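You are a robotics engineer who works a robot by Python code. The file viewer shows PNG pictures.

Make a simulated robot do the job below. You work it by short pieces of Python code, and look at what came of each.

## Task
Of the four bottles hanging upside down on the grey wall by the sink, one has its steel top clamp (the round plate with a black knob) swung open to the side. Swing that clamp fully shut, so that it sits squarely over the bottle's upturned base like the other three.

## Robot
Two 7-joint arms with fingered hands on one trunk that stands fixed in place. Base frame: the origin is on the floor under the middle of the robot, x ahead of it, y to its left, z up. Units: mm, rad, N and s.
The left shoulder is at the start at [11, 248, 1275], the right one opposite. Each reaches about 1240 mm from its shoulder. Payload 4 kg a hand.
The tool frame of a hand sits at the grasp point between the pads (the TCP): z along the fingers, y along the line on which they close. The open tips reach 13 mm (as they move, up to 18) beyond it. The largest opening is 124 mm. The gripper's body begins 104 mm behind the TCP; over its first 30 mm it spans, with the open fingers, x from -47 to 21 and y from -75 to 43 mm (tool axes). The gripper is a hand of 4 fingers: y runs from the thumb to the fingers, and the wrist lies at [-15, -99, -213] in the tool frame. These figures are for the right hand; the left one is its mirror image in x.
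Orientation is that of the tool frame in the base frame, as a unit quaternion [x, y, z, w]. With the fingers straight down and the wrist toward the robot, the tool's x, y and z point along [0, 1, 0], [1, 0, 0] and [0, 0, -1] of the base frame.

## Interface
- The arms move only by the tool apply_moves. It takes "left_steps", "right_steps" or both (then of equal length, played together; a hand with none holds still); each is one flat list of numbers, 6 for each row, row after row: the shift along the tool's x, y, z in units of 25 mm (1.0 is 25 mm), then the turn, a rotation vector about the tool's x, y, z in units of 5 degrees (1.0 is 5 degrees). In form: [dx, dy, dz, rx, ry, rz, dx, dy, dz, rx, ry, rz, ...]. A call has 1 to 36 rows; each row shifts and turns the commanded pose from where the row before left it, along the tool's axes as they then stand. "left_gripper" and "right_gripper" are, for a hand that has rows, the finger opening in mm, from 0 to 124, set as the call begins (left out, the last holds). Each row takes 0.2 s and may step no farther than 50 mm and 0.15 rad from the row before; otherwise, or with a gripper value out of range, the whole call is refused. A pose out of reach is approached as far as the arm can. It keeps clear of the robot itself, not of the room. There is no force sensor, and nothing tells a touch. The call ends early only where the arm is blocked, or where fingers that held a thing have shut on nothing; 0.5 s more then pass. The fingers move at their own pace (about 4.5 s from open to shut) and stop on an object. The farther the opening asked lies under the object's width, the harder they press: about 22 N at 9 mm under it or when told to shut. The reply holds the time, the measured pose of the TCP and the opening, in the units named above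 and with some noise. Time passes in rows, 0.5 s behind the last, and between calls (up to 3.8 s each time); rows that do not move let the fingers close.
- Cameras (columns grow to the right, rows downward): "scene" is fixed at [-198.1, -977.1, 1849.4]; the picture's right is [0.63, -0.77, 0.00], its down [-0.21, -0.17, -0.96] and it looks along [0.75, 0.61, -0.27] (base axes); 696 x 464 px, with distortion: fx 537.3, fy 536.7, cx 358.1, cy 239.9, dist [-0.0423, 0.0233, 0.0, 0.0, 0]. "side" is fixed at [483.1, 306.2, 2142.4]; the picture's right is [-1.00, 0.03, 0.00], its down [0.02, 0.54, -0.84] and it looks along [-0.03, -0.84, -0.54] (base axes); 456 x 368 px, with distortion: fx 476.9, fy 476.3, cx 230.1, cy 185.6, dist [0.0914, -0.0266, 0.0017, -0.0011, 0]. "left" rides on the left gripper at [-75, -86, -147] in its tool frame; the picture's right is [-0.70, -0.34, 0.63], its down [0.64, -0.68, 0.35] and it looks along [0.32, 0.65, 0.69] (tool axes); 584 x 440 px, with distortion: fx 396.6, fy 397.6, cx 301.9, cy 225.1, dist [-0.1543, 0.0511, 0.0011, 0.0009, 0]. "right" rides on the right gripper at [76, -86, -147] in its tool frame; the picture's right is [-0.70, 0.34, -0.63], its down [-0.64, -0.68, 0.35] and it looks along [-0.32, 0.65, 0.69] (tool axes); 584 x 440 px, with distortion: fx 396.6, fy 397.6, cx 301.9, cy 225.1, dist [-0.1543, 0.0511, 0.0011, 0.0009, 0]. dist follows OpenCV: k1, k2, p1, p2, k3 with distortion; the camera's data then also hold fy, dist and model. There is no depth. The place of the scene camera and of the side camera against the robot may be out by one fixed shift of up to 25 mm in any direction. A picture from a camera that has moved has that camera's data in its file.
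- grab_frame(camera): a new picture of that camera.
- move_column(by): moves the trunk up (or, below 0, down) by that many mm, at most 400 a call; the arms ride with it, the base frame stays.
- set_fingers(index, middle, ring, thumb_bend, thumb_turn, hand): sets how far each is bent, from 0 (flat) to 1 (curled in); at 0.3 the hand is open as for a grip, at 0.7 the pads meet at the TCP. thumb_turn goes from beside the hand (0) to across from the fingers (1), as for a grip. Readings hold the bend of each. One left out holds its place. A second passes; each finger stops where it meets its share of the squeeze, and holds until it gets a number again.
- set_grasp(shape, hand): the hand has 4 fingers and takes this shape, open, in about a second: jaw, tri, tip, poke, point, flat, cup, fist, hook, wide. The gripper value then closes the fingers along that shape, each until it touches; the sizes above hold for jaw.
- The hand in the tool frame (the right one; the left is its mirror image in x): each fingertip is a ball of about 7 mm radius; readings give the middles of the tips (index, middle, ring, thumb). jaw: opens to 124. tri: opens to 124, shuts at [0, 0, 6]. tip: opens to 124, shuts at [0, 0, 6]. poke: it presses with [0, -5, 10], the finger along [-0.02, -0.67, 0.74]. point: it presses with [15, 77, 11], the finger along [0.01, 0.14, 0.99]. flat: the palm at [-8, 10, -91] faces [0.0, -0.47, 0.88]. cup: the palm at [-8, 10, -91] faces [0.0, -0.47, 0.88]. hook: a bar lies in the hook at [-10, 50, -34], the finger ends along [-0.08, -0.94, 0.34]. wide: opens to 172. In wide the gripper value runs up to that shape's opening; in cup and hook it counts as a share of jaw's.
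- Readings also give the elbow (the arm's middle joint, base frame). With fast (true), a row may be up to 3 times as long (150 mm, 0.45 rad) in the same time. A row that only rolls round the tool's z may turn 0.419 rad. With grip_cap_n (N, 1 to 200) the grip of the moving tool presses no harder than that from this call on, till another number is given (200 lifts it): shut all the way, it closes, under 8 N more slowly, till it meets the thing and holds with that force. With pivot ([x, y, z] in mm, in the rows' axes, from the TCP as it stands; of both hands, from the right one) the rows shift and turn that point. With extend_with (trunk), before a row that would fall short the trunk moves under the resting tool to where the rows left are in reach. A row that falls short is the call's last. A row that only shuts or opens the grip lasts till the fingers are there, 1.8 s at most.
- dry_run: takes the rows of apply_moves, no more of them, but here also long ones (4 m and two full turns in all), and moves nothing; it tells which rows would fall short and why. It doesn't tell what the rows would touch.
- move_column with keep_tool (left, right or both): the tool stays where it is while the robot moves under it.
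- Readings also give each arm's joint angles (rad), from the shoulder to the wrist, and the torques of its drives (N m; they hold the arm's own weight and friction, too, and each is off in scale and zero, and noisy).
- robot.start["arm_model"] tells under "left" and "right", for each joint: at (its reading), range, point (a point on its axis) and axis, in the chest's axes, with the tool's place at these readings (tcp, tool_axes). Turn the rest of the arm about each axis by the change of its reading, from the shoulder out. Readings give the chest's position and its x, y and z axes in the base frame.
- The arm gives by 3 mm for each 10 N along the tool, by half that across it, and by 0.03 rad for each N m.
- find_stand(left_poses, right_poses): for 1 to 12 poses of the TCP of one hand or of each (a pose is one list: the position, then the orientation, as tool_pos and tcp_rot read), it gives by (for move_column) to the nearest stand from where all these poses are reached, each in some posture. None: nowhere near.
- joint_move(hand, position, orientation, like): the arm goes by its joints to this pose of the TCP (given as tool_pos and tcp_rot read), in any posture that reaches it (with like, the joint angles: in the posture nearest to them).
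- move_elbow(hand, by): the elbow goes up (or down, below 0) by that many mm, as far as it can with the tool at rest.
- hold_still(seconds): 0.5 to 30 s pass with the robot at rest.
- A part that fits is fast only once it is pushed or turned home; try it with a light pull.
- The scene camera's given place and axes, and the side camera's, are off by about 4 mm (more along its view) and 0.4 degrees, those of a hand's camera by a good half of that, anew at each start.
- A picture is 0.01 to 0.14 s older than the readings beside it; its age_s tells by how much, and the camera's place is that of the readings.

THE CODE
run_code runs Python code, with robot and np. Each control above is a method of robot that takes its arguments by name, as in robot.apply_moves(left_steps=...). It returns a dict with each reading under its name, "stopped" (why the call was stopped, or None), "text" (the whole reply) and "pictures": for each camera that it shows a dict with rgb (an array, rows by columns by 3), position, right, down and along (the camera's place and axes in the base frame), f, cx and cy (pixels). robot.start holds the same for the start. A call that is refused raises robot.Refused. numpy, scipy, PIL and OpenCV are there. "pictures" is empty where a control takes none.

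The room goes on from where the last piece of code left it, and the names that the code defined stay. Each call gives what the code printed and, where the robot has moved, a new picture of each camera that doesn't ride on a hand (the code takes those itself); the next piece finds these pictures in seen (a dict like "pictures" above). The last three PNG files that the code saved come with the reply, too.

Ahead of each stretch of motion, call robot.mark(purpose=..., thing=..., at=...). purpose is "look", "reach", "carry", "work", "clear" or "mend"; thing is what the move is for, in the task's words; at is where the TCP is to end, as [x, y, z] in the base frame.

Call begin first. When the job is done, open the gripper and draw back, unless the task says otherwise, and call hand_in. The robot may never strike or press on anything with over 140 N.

Request:
begin()

```text
The code runs in /workdir/runs/start0.
time_s: 0.0
left_tool_pos: [535.8, -10.8, 1736.1]
left_tcp_rot: [0.707, 0.707, 0.001, -0.001]
left_finger_gap: 123.5
left_shape: jaw
left_bend: [0.3, 0.3, 0.3, 0.3, 0.98]
left_fingertips: [[-8.3, 69.0, 4.8], [8.8, 68.6, 4.7], [26.5, 70.3, -0.5], [-0.3, -68.7, 0.9]]
left_joint angles: [2.351, 0.3, -1.183, 1.33, 1.595, -2.011, 1.059]
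left_joint torques: [36.02, 3.05, 11.28, -9.24, -0.32, 0.56, 0.65]
left_elbow: [362.6, 370.9, 1639.8]
right_tool_pos: [140.3, -630.3, 1495.3]
right_tcp_rot: [0.707, 0.707, 0.0, 0.0]
right_finger_gap: 124.0
right_shape: jaw
right_bend: [0.3, 0.3, 0.3, 0.3, 0.98]
right_fingertips: [[7.9, 68.8, 5.3], [-9.3, 68.8, 4.6], [-26.0, 69.4, -0.5], [0.5, -69.4, 1.6]]
right_joint angles: [1.401, 2.248, -0.442, 2.039, 2.189, -1.695, 0.112]
right_joint torques: [-21.93, 8.6, 7.19, -6.21, 0.08, 0.46, 0.2]
right_elbow: [-293.2, -662.5, 1363.2]
trunk travel left (down, up): [-430.0, 47.0]
chest position: [-28.2, -3.8, 1274.9]
chest axes: [[1.0, 0.0, -0.0073], [0.0, 1.0, 0.0033], [0.0073, -0.0033, 1.0]]
at 0 s; pictures: scene, side
```

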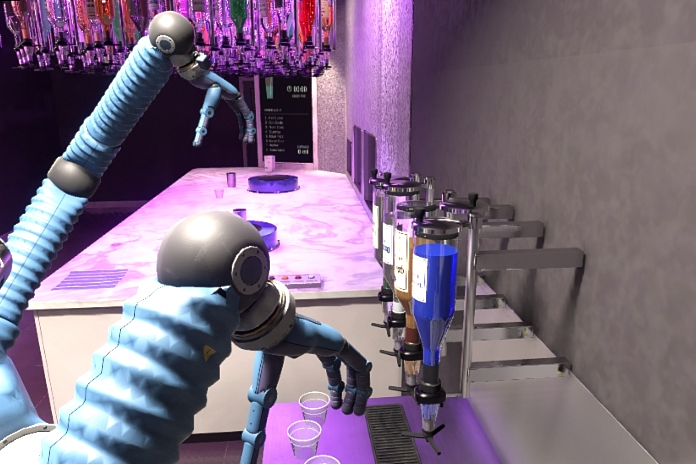

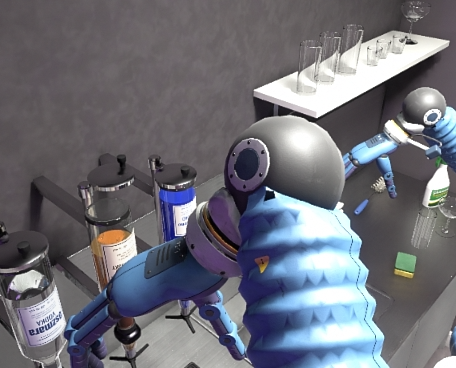

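```python
from PIL import Image
import cv2, json
print(robot.start.keys())
print(robot.start["arm_model"])
def save(p,name,crop=None,s=2):
    im=p['rgb']
    if crop: im=im[crop[1]:crop[3],crop[0]:crop[2]]
    Image.fromarray(im).resize((int(im.shape[1]*s),int(im.shape[0]*s)),Image.LANCZOS).save(name)
P={}
for c in ['scene','side','left','right']:
    r=robot.grab_frame(camera=c); P[c]=r['pictures'][c]
    print({k:v for k,v in P[c].items() if k!='rgb'})
save(P['scene'],'a.png',(340,140,600,340),4)
save(P['left'],'b.png',None,2)
save(P['right'],'c.png',None,2)
```

```text
dict_keys(['stopped', 'text', 'time_s', 'left_tool_pos', 'left_tcp_rot', 'left_finger_gap', 'left_shape', 'left_bend', 'left_fingertips', 'left_joint angles', 'left_joint torques', 'left_elbow', 'right_tool_pos', 'right_tcp_rot', 'right_finger_gap', 'right_shape', 'right_bend', 'right_fingertips', 'right_joint angles', 'right_joint torques', 'right_elbow', 'trunk travel left (down, up)', 'chest position', 'chest axes', 'pictures', 'arm_model'])
{'left': {'at': [2.35113, 0.30072, -1.18351, 1.32959, 1.59488, -2.01062, 1.06011], 'range': [[-1.15192, 2.96706], [-0.40143, 2.56563], [-2.56563, 2.56563], [0.03491, 2.51327], [-2.86234, 2.86234], [-2.00713, 2.00713], [-3.00197, 3.00197]], 'point': [[38.8, 167.0, 1.5], [38.8, 252.3, 1.2], [144.6, 298.9, 106.0], [388.8, 375.2, 367.4], [427.7, 272.8, 481.1], [458.0, 16.2, 680.6], [491.4, 16.0, 636.9]], 'axis': [[0.0, -1.0, 0.0033], [-0.7042, 0.0024, 0.71], [-0.6781, -0.2984, -0.6717], [0.7315, -0.3628, -0.5774], [-0.0927, 0.786, -0.6112], [-0.6929, -0.4917, -0.5273], [-0.6075, 0.0044, 0.7943]], 'slides': [False, False, False, False, False, False, False], 'tcp': [558.6, 0.0, 468.2], 'tool_axes': [[0.0, 1.0, -0.0056], [1.0, 0.0, 0.0072], [0.0072, -0.0056, -1.0]]},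 'right': {'at': [1.4008, 2.24729, -0.44227, 2.03837, 2.18777, -1.69506, 0.11153], 'range': [[-1.15192, 2.96706], [-0.40143, 2.56563], [-2.56563, 2.56563], [0.03491, 2.51327], [-2.86234, 2.86234], [-2.00713, 2.00713], [-3.00197, 3.00197]], 'point': [[38.8, -158.5, 2.6], [38.8, -243.8, 2.8], [-57.5, -365.4, 19.7], [-264.5, -658.8, 89.5], [-168.1, -671.0, 213.9], [62.9, -633.6, 441.5], [96.3, -633.9, 397.8]], 'axis': [[0.0, -1.0, 0.0033], [-0.1683, -0.0033, -0.9857], [-0.6172, -0.7794, 0.108], [-0.6226, 0.5676, 0.5386], [0.7076, 0.1145, 0.6973], [0.0878, -0.9934, 0.0741], [0.608, -0.0055, -0.7939]], 'slides': [False, False, False, False, False, False, False], 'tcp': [163.6, -620.1, 229.0], 'tool_axes': [[0.0006, 1.0, -0.0065], [1.0, -0.0005, 0.0078], [0.0077, -0.0065, -0.9999]]}}
{'position': array([-198.1, -977.1, 1849.4]), 'right': array([ 0.634 , -0.7734,  0.    ]), 'down': array([-0.2067, -0.1694, -0.9636]), 'along': array([ 0.7452,  0.6109, -0.2672]), 'f': 537.3, 'cx': 358.1, 'cy': 239.9, 'fy': 536.7, 'dist': array([-0.0423,  0.0233,  0.    ,  0.    ,  0.    ]), 'model': 'radial', 'age_s': 0.02}
{'position': array([ 483.1,  306.2, 2142.4]), 'right': array([-0.9995,  0.0309,  0.    ]), 'down': array([ 0.0168,  0.5442, -0.8388]), 'along': array([-0.0259, -0.8384, -0.5445]), 'f': 476.9, 'cx': 230.1, 'cy': 185.6, 'fy': 476.3, 'dist': array([ 0.0914, -0.0266,  0.0017, -0.0011,  0.    ]), 'model': 'radial', 'age_s': 0.034}
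{'position': array([ 450.5,  -87.9, 1880.3]), 'right': array([-0.3371, -0.6954, -0.6347]), 'down': array([-0.6827,  0.6448, -0.3438]), 'along': array([ 0.6484,  0.3173, -0.6921]), 'f': 396.6, 'cx': 301.9, 'cy': 225.1, 'fy': 397.6, 'dist': array([-0.1543,  0.0511,  0.0011,  0.0009,  0.    ]), 'model': 'radial', 'age_s': 0.024}
{'position': array([  50.9, -554.7, 1641.9]), 'right': array([ 0.3378, -0.6964,  0.6332]), 'down': array([-0.6819, -0.6448, -0.3453]), 'along': array([ 0.6487, -0.3151, -0.6927]), 'f': 396.6, 'cx': 301.9, 'cy': 225.1, 'fy': 397.6, 'dist': array([-0.1543,  0.0511,  0.0011,  0.0009,  0.    ]), 'model': 'radial', 'age_s': 0.034}
at 0 s; pictures: a.png, b.png, c.png
```

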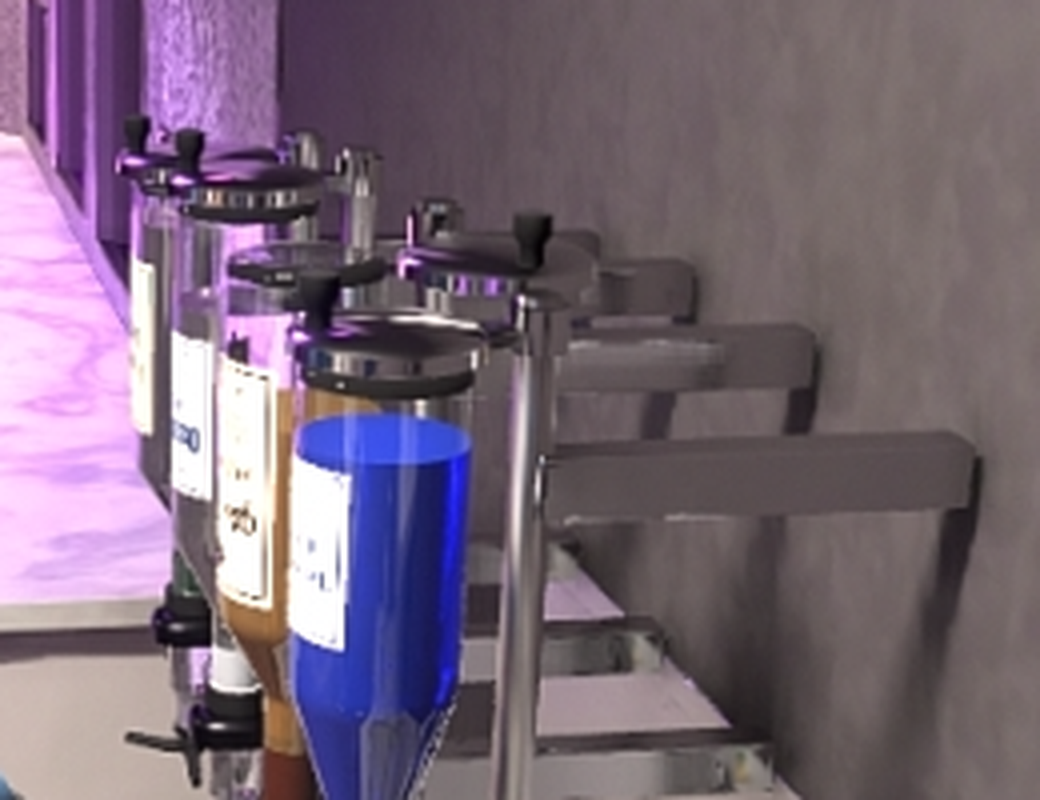

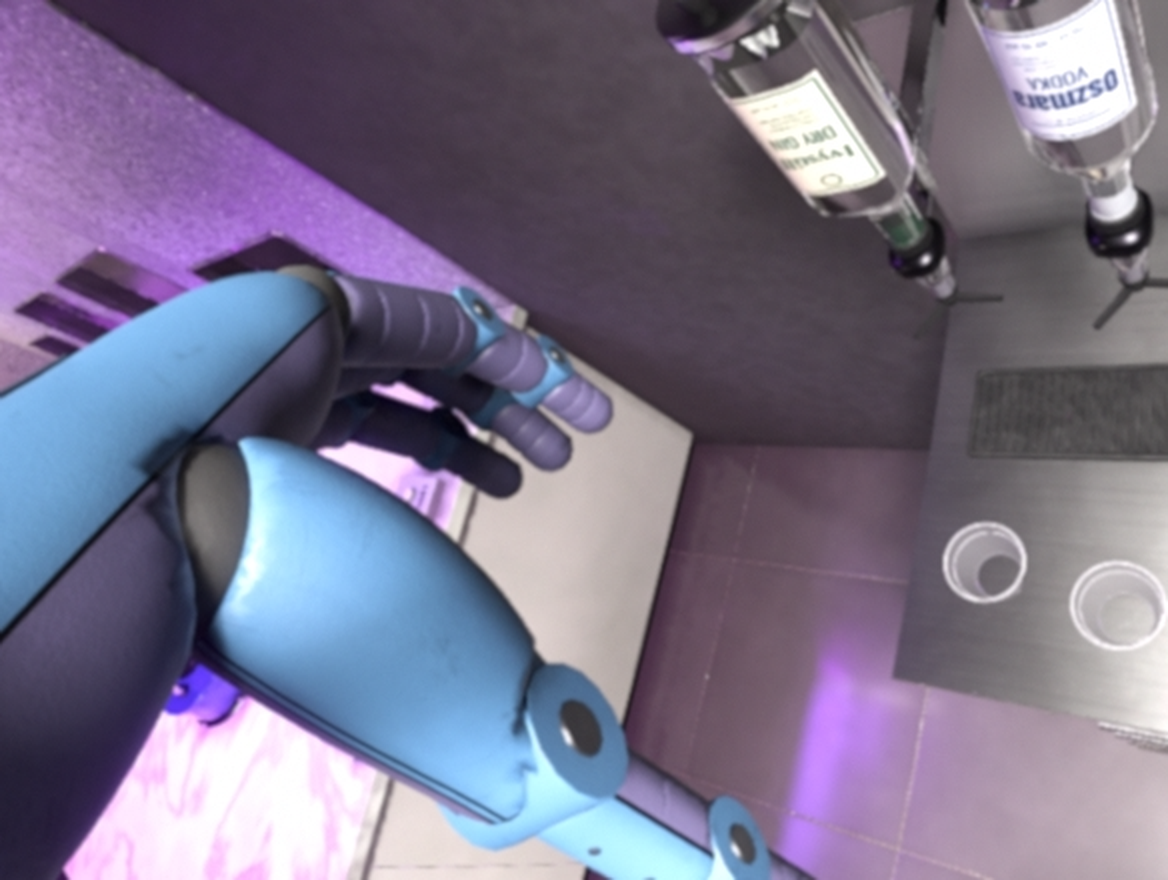

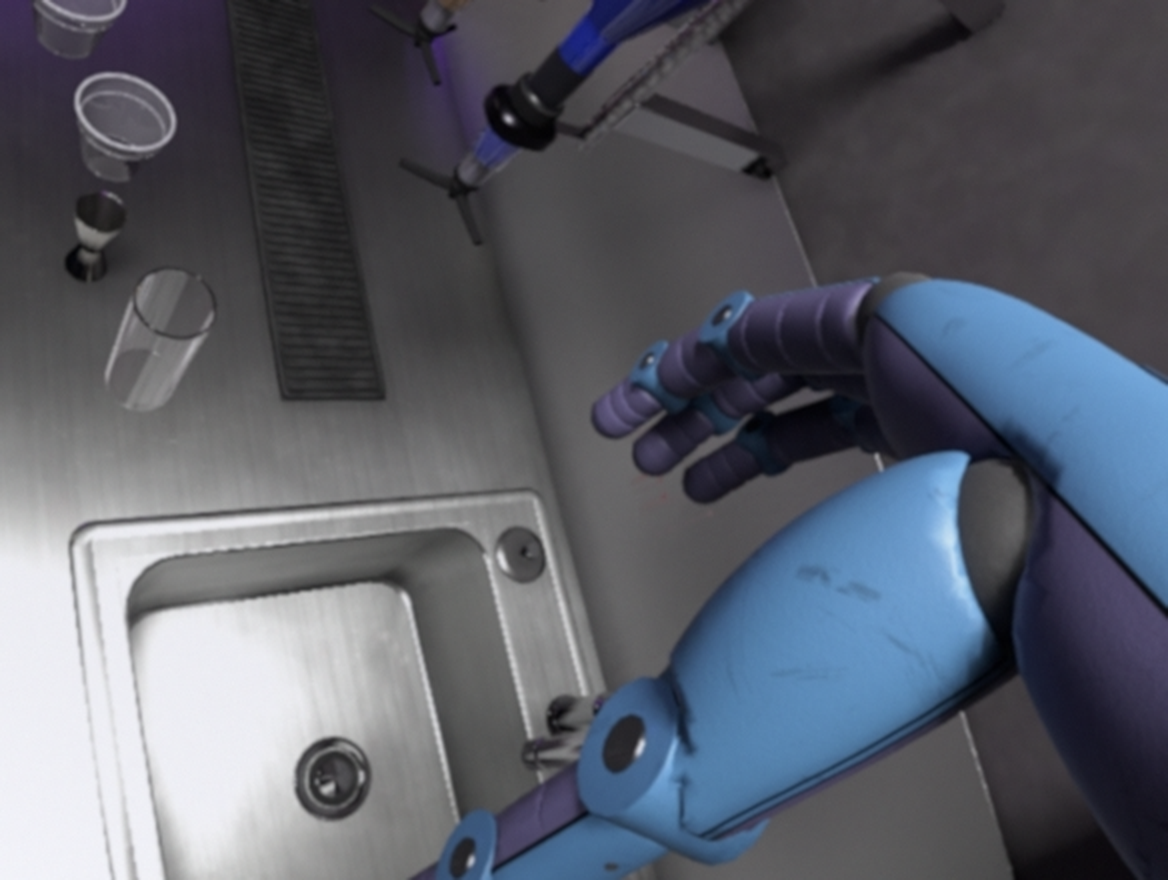

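```python
def avg(c,n=6):
    L=[robot.grab_frame(camera=c)['pictures'][c] for i in range(n)]
    p=dict(L[-1]); p['rgb']=np.mean([l['rgb'].astype(float) for l in L],0).round().astype(np.uint8); return p
S0=avg('scene');D0=avg('side')
def saveg(p,name,crop,s,step=10,gamma=1.0):
    im=p['rgb'][crop[1]:crop[3],crop[0]:crop[2]]
    im=(255*(im/255.)**gamma).astype(np.uint8)
    im=np.array(Image.fromarray(im).resize((int(im.shape[1]*s),int(im.shape[0]*s)),Image.BICUBIC))
    for u in range((crop[0]//step+1)*step,crop[2],step):
        x=int((u-crop[0]+.5)*s); cv2.line(im,(x,0),(x,8),(255,255,0),1); cv2.putText(im,str(u),(x-12,20),0,0.4,(255,255,0),1)
    for v in range((crop[1]//step+1)*step,crop[3],step):
        y=int((v-crop[1]+.5)*s); cv2.line(im,(0,y),(8,y),(255,255,0),1); cv2.putText(im,str(v),(10,y+4),0,0.4,(255,255,0),1)
    Image.fromarray(im).save(name)
saveg(S0,'a.png',(360,160,500,260),9,gamma=0.8)
saveg(D0,'b.png',(70,135,210,255),9,gamma=0.7)
saveg(D0,'c.png',(0,130,220,368),5,gamma=0.7)
```

```text
at 0 s; pictures: a.png, b.png, c.png
```

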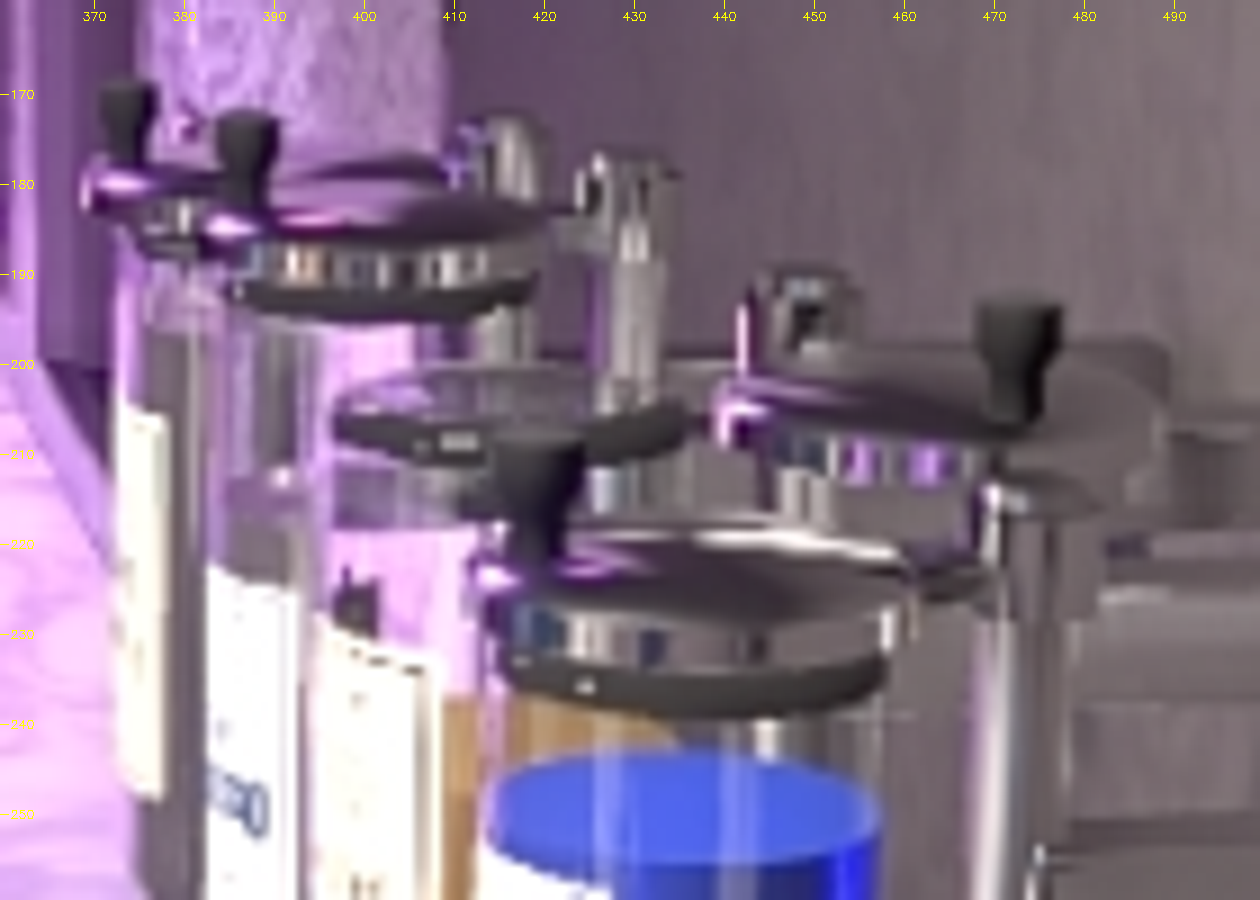

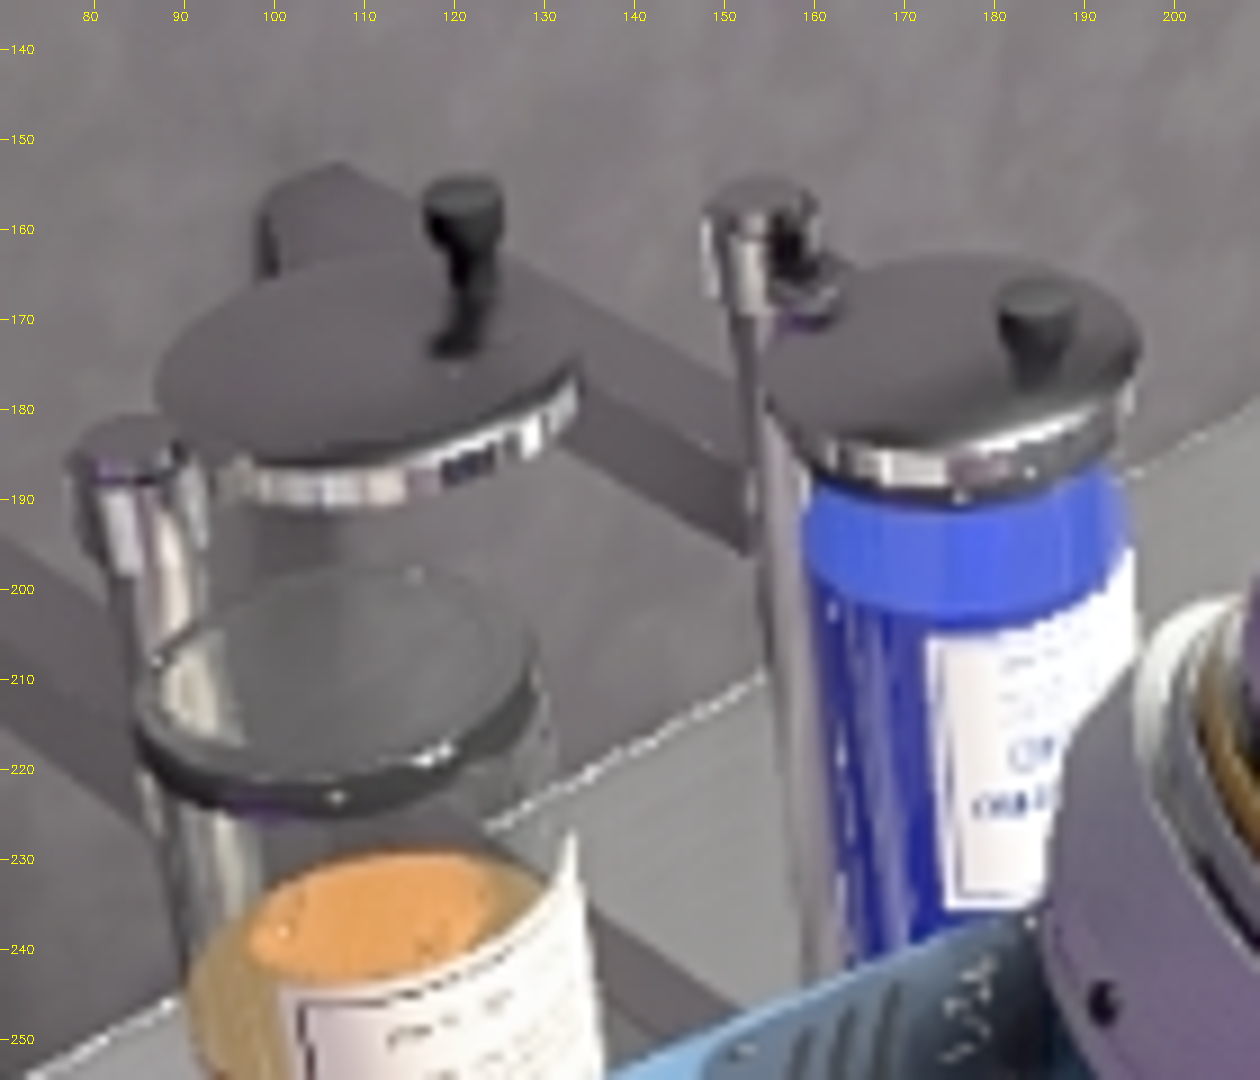

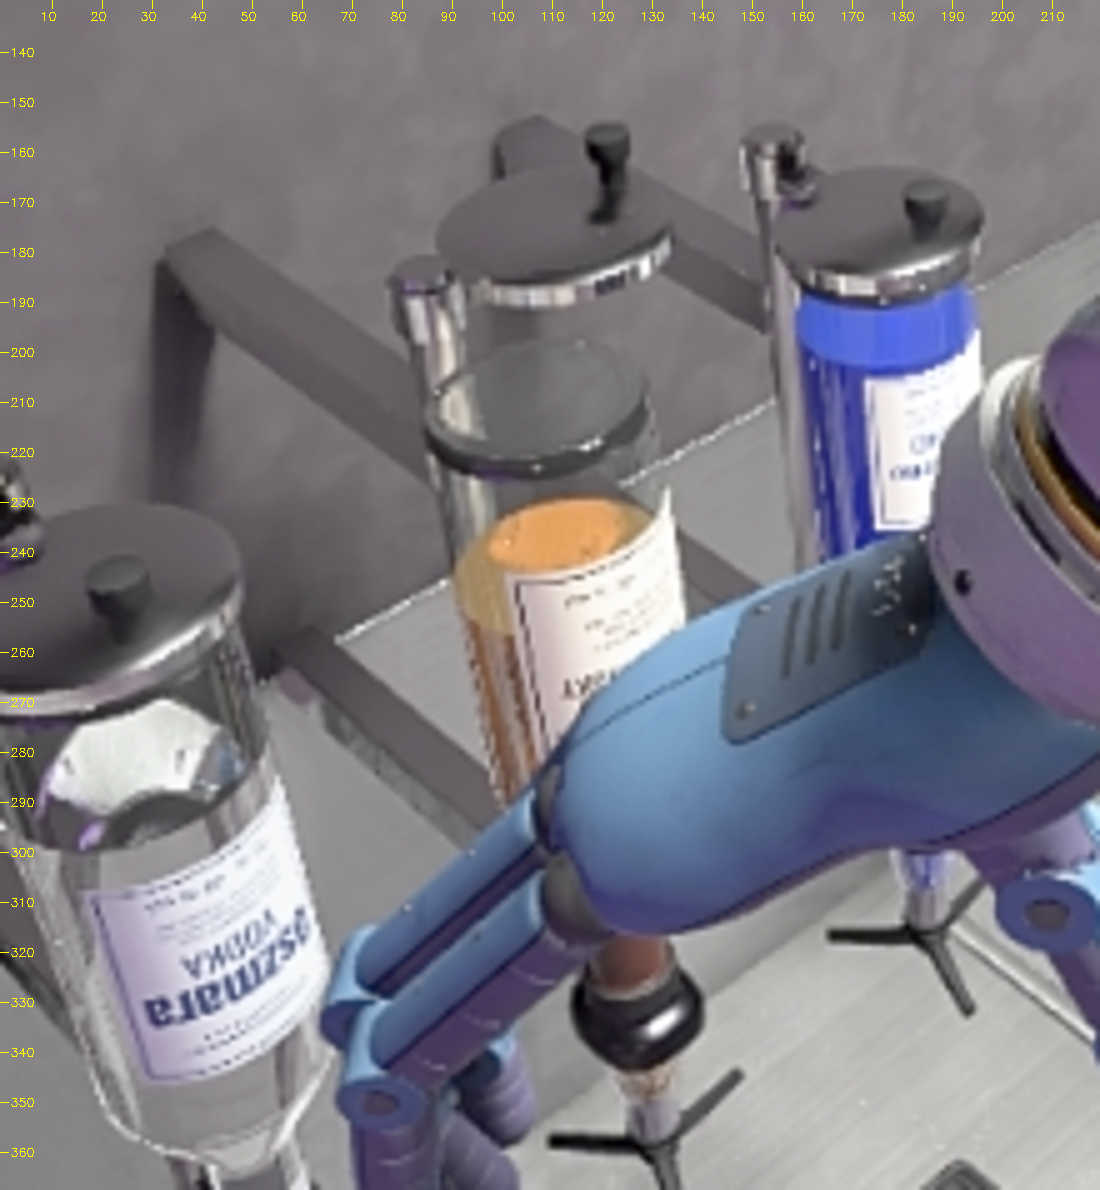

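```python
from scipy.spatial.transform import Rotation as Rot
np.set_printoptions(precision=2,suppress=True,linewidth=150)
def KD(p): return np.array([[p['f'],0,p['cx']],[0,p['fy'],p['cy']],[0,0,1.]]),np.array(p['dist'],float)
def Rc(p): return np.array([p['right'],p['down'],p['along']])
def ray(p,uv):
    K,D=KD(p); n=cv2.undistortPointsIter(np.array([[uv]],float),K,D,None,None,(3,50,1e-9))[0,0]
    d=Rc(p).T@np.array([n[0],n[1],1]); return np.array(p['position'],float),d/np.linalg.norm(d)
def proj(p,X):
    X=np.atleast_2d(X).astype(float);K,D=KD(p)
    Xc=(X-p['position'])@Rc(p).T
    return cv2.projectPoints(Xc,np.zeros(3),np.zeros(3),K,D)[0][:,0]
def tri(*obs):
    A=np.zeros((3,3));b=np.zeros(3);rs=[ray(*o) for o in obs]
    for o,d in rs:
        M=np.eye(3)-np.outer(d,d);A+=M;b+=M@o
    X=np.linalg.solve(A,b)
    return X,np.array([np.linalg.norm(np.cross(X-o,d)) for o,d in rs])
def atz(p,uv,z):
    o,d=ray(p,uv); return o+d*(z-o[2])/d[2]
pts={'aknob':((472.7,194),(121,156.5)),'bknob':((419.3,209),(184.7,168.3)),'vknob':((387,172.7),(23,244)),
'apost':((448.7,190.3),(84,184)),'bpost':((475,214.5),(154,157)),'abase':((416.5,204),(107,208.5)),'aplate':((464.5,203),(110.5,174)),'bplate':((437,223),(175.5,173)),
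'bvalve':((429,436),(185.5,316.5))}
T={}
for k,(a,b) in pts.items():
    T[k],e=tri((S0,a),(D0,b)); print(k,T[k],e)
for a,b in [('aknob','apost'),('aplate','apost'),('abase','apost'),('bknob','bpost'),('bplate','bpost'),('apost','bpost'),('vknob','bknob')]:
    d=T[a]-T[b]; print(a,b,d,np.hypot(*d[:2]),np.degrees(np.arctan2(d[1],d[0])))
print(proj(P['right'],T['bvalve'])*2)
print(tri((S0,(429,436)),(D0,(185.5,316.5)),(P['right'],(229,93))))
st=robot.start
def Rq(q): return Rot.from_quat(q).as_matrix()
for h in ['left','right']:
    R=Rq(st[h+'_tcp_rot']); X=np.array(st[h+'_fingertips'])@R.T+st[h+'_tool_pos']
    print(h,proj(S0,X),proj(D0,X),proj(P[h],X)*2)
saveg(S0,'a.png',(170,60,290,160),8)
saveg(S0,'b.png',(230,340,460,464),5)
saveg(D0,'c.png',(330,120,456,220),8)
```

```text
aknob [ 673.88 -531.1  1671.11] [0.96 0.96]
bknob [ 546.77 -499.63 1660.24] [1.07 1.07]
vknob [ 774.74 -264.33 1673.21] [0.86 0.86]
apost [ 729.69 -449.34 1660.31] [0.48 0.48]
bpost [ 614.67 -567.78 1648.51] [0.72 0.72]
abase [ 683.11 -405.12 1634.56] [1. 1.]
aplate [ 693.27 -504.87 1647.43] [0.28 0.28]
bplate [ 567.68 -522.41 1635.79] [1.15 1.15]
bvalve [ 568.41 -523.35 1217.19] [0. 0.]
aknob apost [-55.8  -81.76  10.8 ] 98.98909545080983 -124.31372864158718
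aplate apost [-36.41 -55.53 -12.88] 66.40613864204828 -123.2533916820656
abase apost [-46.58  44.22 -25.74] 64.22450567703164 136.49026562748497
bknob bpost [-67.9   68.15  11.73] 96.2051003297558 134.89649953846393
bplate bpost [-46.99  45.37 -12.72] 65.31861504941932 136.00874487134763
apost bpost [115.02 118.44  11.79] 165.09615626283085 45.839922723129625
vknob bknob [227.97 235.3   12.97] 327.6224066618228 45.90554783639384
[[459.4  167.37]]
(array([ 566.38, -527.9 , 1212.42]), array([6.88, 2.49, 7.99]))
left [[255.85 145.45]
 [250.81 144.96]
 [246.3  142.16]
 [202.21 148.45]] [[100.41 352.71]
 [ 97.17 367.41]
 [ 90.53 380.37]
 [236.15 352.14]] [[585.19 415.82]
 [544.8  455.43]
 [490.82 484.03]
 [786.04 935.97]]
right [[344.07 415.15]
 [355.58 420.18]
 [367.49 421.55]
 [255.23 479.15]] [[332.96 201.27]
 [331.47 196.95]
 [330.02 191.37]
 [390.56 197.34]] [[619.03 409.38]
 [660.77 447.07]
 [710.6  475.98]
 [417.42 913.12]]
at 0 s; pictures: a.png, b.png, c.png
```

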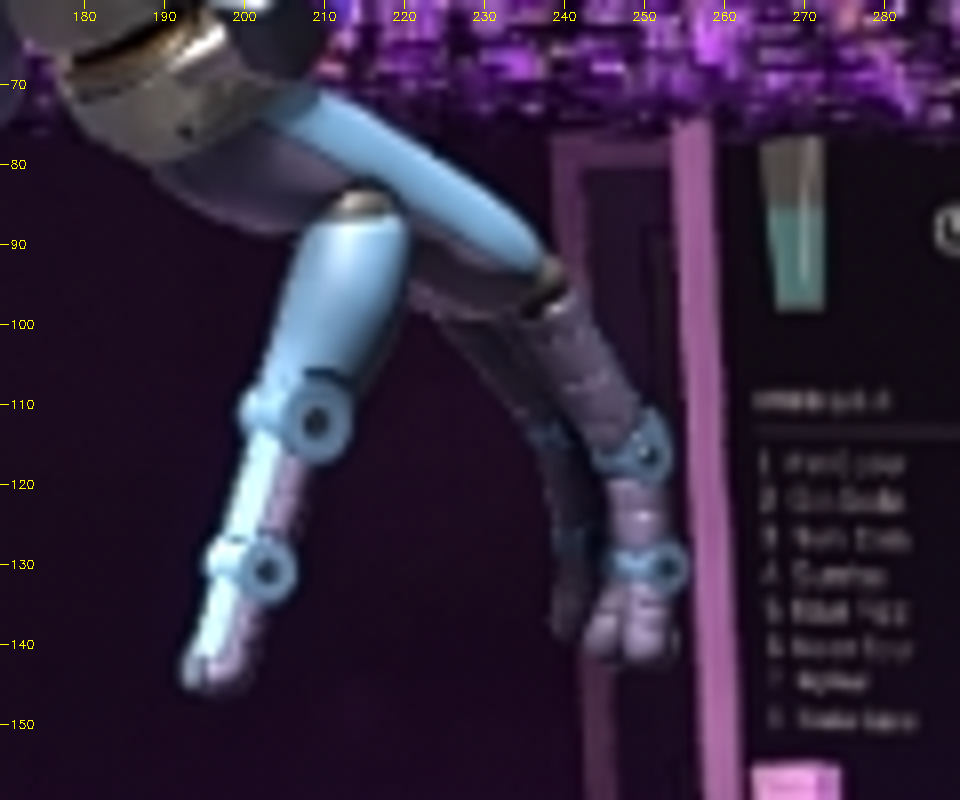

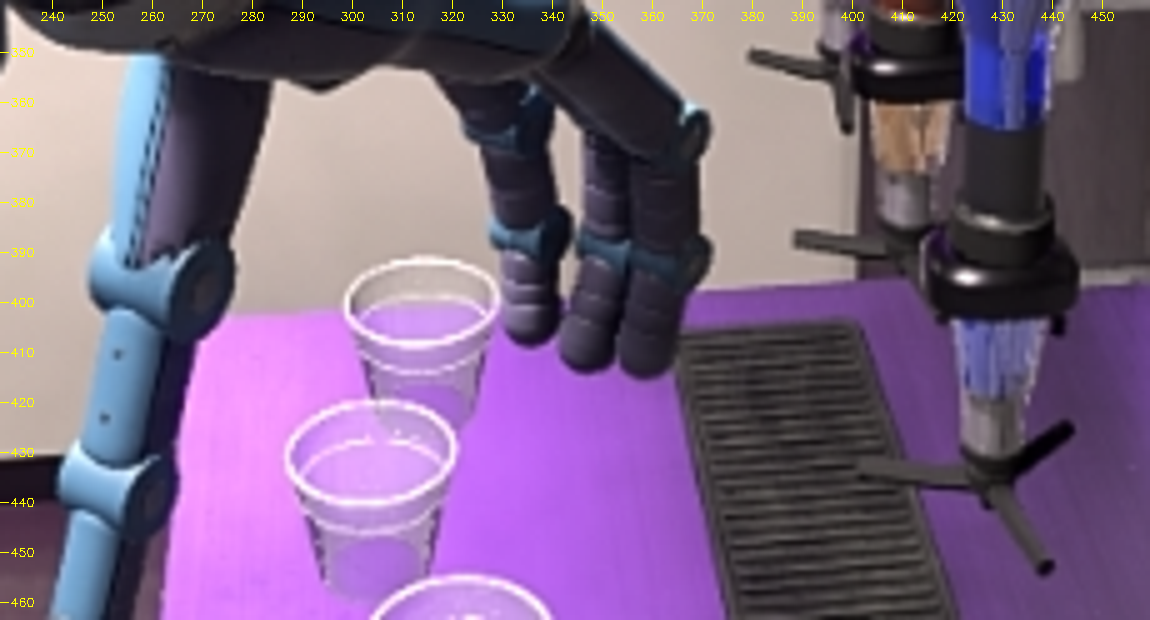

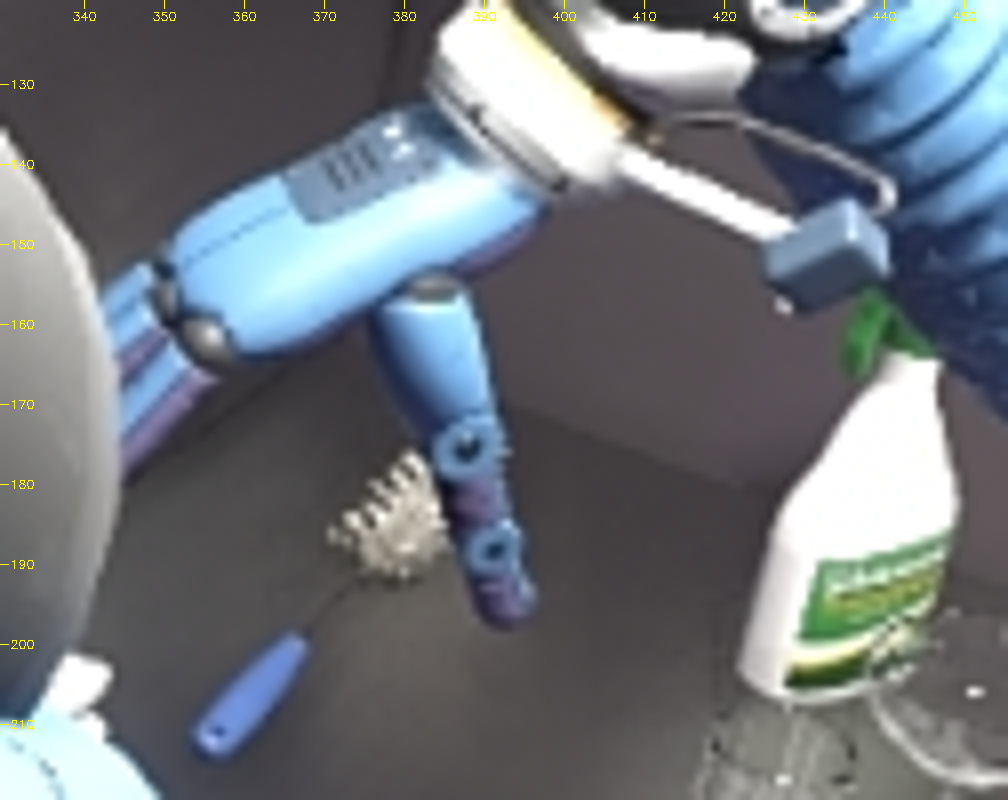

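```python
from scipy.optimize import least_squares
def tips(r,h): return np.array(r[h+'_fingertips'])@Rq(r[h+'_tcp_rot']).T+r[h+'_tool_pos']
TL=tips(st,'left');TR=tips(st,'right')
obs=[(S0,TL[0],(250.3,139.3)),(S0,TL[1],(245.5,138.8)),(S0,TL[2],(240.8,136.5)),(S0,TL[3],(196,142.5)),
(S0,TR[0],(335.5,403.3)),(S0,TR[1],(346.8,408.3)),(S0,TR[2],(358.7,409.5)),(D0,TR[3],(392.8,194.5)),(D0,TL[0],(101,352))]
f=lambda s: np.concatenate([proj(p,X-s)[0]-uv for p,X,uv in obs])
sol=least_squares(f,np.zeros(3));print(sol.x,sol.fun)
saveg(D0,'a.png',(50,290,270,368),6,gamma=0.7)
# hand-camera cross-checks
for k in T: print(k,T[k]+sol.x)
print(proj(P['right'],T['bvalve']+sol.x)*2)
u=(T['apost']-T['bpost']);u[2]=0
print(proj(P['right'],T['bvalve']+u+sol.x)*2,proj(P['left'],[T['bvalve']+2*u+sol.x,T['bvalve']+3*u+sol.x])*2)
save(S0,'b.png',None,2);save(D0,'c.png',None,3)
```

```text
[  4.24  -9.82 -13.42] [ 0.98  0.08  0.78  0.14  1.01 -0.31  1.24 -0.65 -0.4   0.23 -0.33  0.07 -0.46  0.03  1.94  0.47 -0.14  0.01]
aknob [ 678.12 -540.92 1657.69]
bknob [ 551.   -509.45 1646.83]
vknob [ 778.98 -274.15 1659.79]
apost [ 733.92 -459.16 1646.89]
bpost [ 618.91 -577.6  1635.1 ]
abase [ 687.35 -414.94 1621.15]
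aplate [ 697.51 -514.69 1634.01]
bplate [ 571.91 -532.23 1622.38]
bvalve [ 572.65 -533.17 1203.77]
[[462.22 183.3 ]]
[[425.2   31.77]] [[1136.79  284.03]
 [ 949.13  301.04]]
at 0 s; pictures: a.png, b.png, c.png
```

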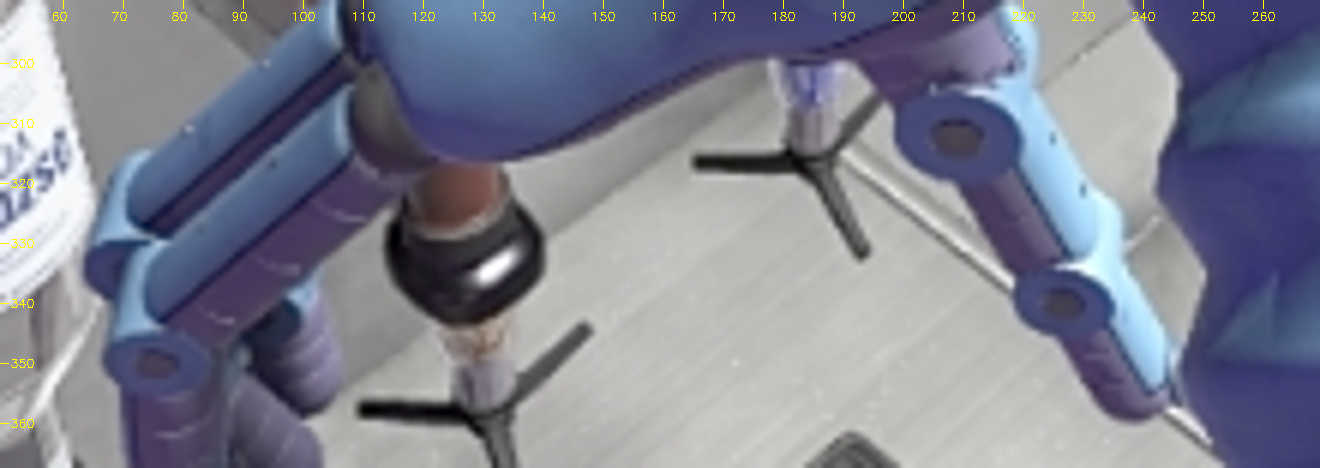

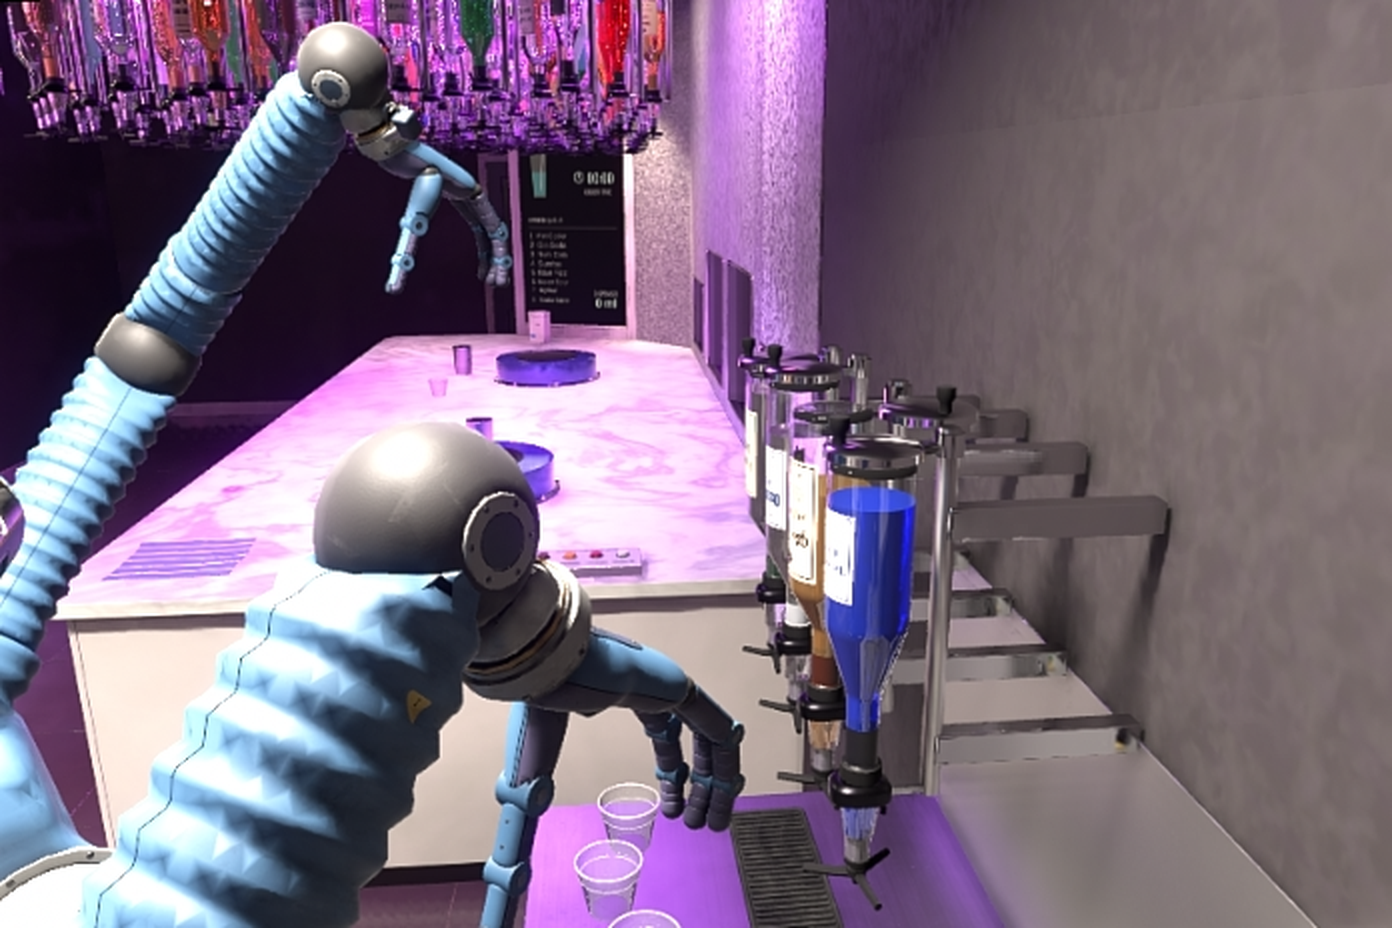

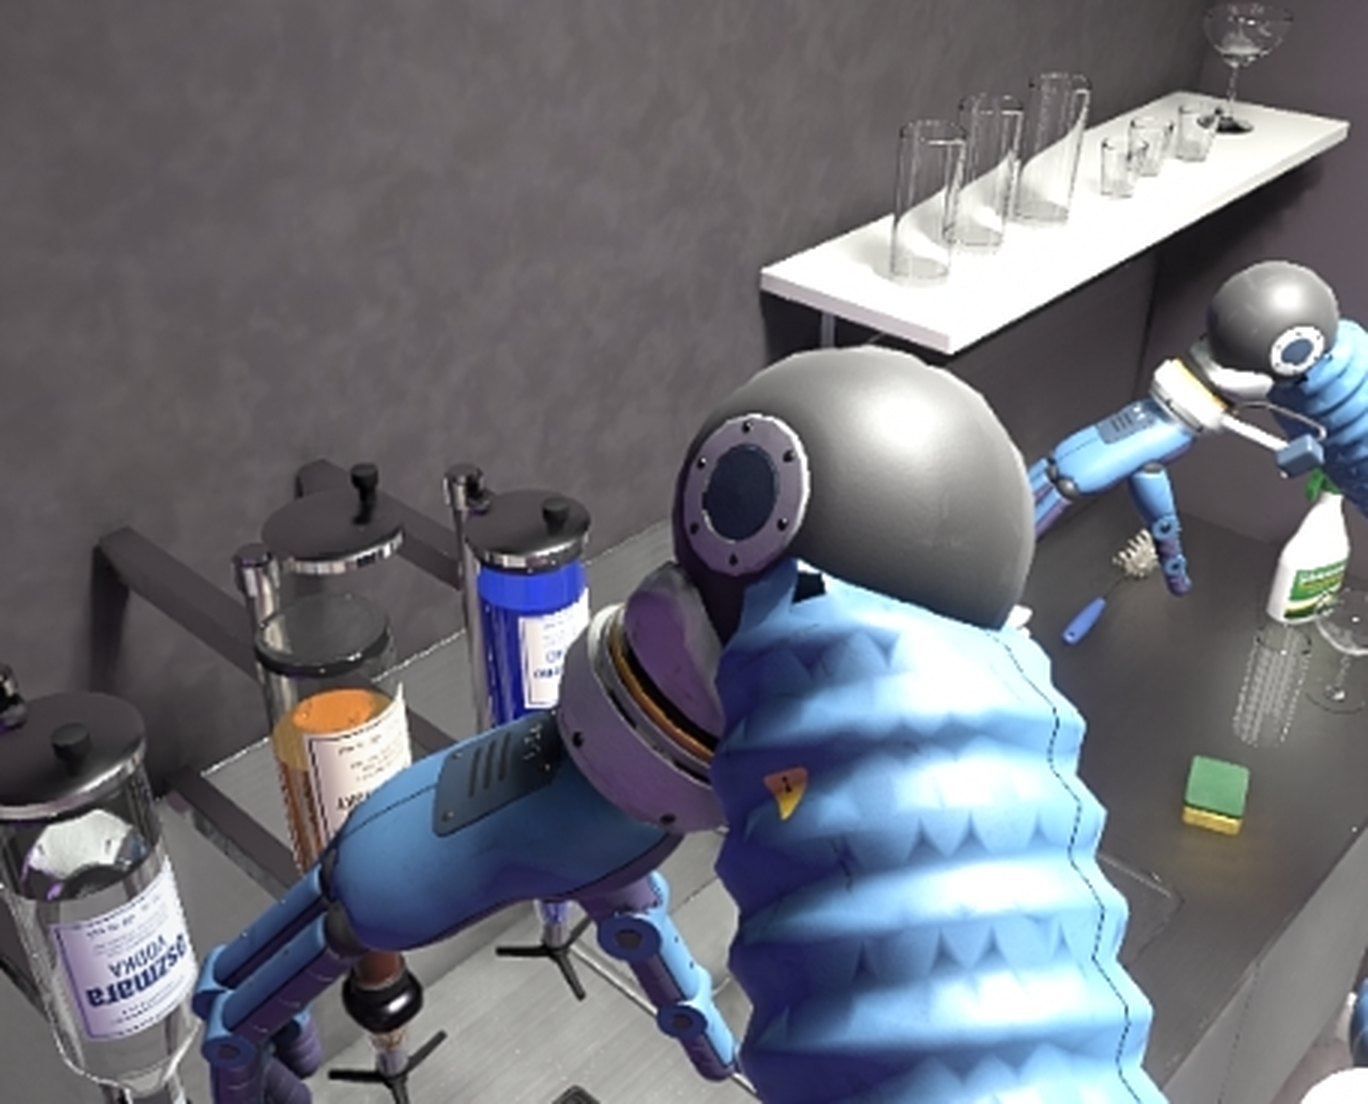

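```python
SH=sol.x.copy()
W={k:T[k]+SH for k in T}
def Rdown(hd,tilt=0):
    R0=np.array([[0,1,0],[1,0,0],[0,0,-1.]]).T
    return Rot.from_euler('z',hd,degrees=True).as_matrix()@Rot.from_euler('y',-tilt,degrees=True).as_matrix()@R0
def rows(p0,R0,poses):
    out=[];p=np.array(p0,float);R=R0
    for q,Q in poses:
        out+=list(R.T@(q-p)/25)+list(np.degrees(Rot.from_matrix(R.T@Q).as_rotvec())/5);p=np.array(q,float);R=Q
    return [float(x) for x in out]
def bez(Ps,t):
    Ps=[np.array(p,float) for p in Ps]
    while len(Ps)>1: Ps=[a*(1-t)+b*t for a,b in zip(Ps[:-1],Ps[1:])]
    return Ps[0]
ease=lambda t:t*t*(3-2*t)
p0=np.array(st['right_tool_pos']);R0=Rq(st['right_tcp_rot'])
piv=W['apost'][:2];rad=98
def arcp(a,z): return np.array([piv[0]+rad*np.cos(np.radians(a)),piv[1]+rad*np.sin(np.radians(a)),z])
for h0 in [45,26,10]:
    hov=arcp(235.7,1715)
    path=[(bez([p0,p0+[90,10,200],hov+[-170,-30,70],hov],ease(t)),Rdown(h0*ease(t))) for t in np.linspace(0,1,13)[1:]]
    path+=[(arcp(235.7,1654),Rdown(h0))]+[(arcp(235.7-d,1654),Rdown(h0-d)) for d in np.linspace(0,102,11)[1:]]+[(arcp(134,1740),Rdown(h0-102))]
    r=robot.dry_run(right_steps=rows(p0,R0,path));print(h0,r['text'])
print(r.keys())
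print('wall',tri((S0,(580,250)),(D0,(103,155)))[0]+SH, tri((S0,(541,223)),(D0,(37,177)))[0]+SH)
```

```text
45 right hand would fall short: row 24 (row 24: joint 2, 6 at its end (1 is at the shoulder); short by 19.0 mm and 0.0 rad; another posture of the arm reaches the last pose; with extend_with the robot looks for a place from which the rows are in reach)
right fingertips at the last pose, as now bent (base frame): [[708.0, -441.0, 1737.0], [693.0, -450.0, 1737.0], [680.0, -460.0, 1742.0], [626.0, -329.0, 1741.0]]
26 right hand would fall short: row 23, 24 (row 23: joint 2, 6 at its end (1 is at the shoulder); short by 5.0 mm and 0.052 rad; another posture of the arm reaches the last pose; with extend_with the robot looks for a place from which the rows are in reach)
right fingertips at the last pose, as now bent (base frame): [[687.0, -452.0, 1737.0], [671.0, -456.0, 1737.0], [655.0, -461.0, 1742.0], [646.0, -320.0, 1741.0]]
10 right hand would fall short: row 22, 23, 24 (row 22: joint 2, 6 at its end (1 is at the shoulder); short by 9.0 mm and 0.087 rad; another posture of the arm reaches the last pose; with extend_with the robot looks for a place from which the rows are in reach)
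right fingertips at the last pose, as now bent (base frame): [[669.0, -457.0, 1737.0], [652.0, -456.0, 1737.0], [635.0, -457.0, 1742.0], [666.0, -319.0, 1741.0]]
dict_keys(['stopped', 'text', 'right hand would fall short', 'right fingertips at the last pose, as now bent (base frame)', 'pictures'])
wall [ 759.91 -715.42 1565.24] [ 874.84 -599.56 1576.22]
at 0 s; pictures: scene, side
```

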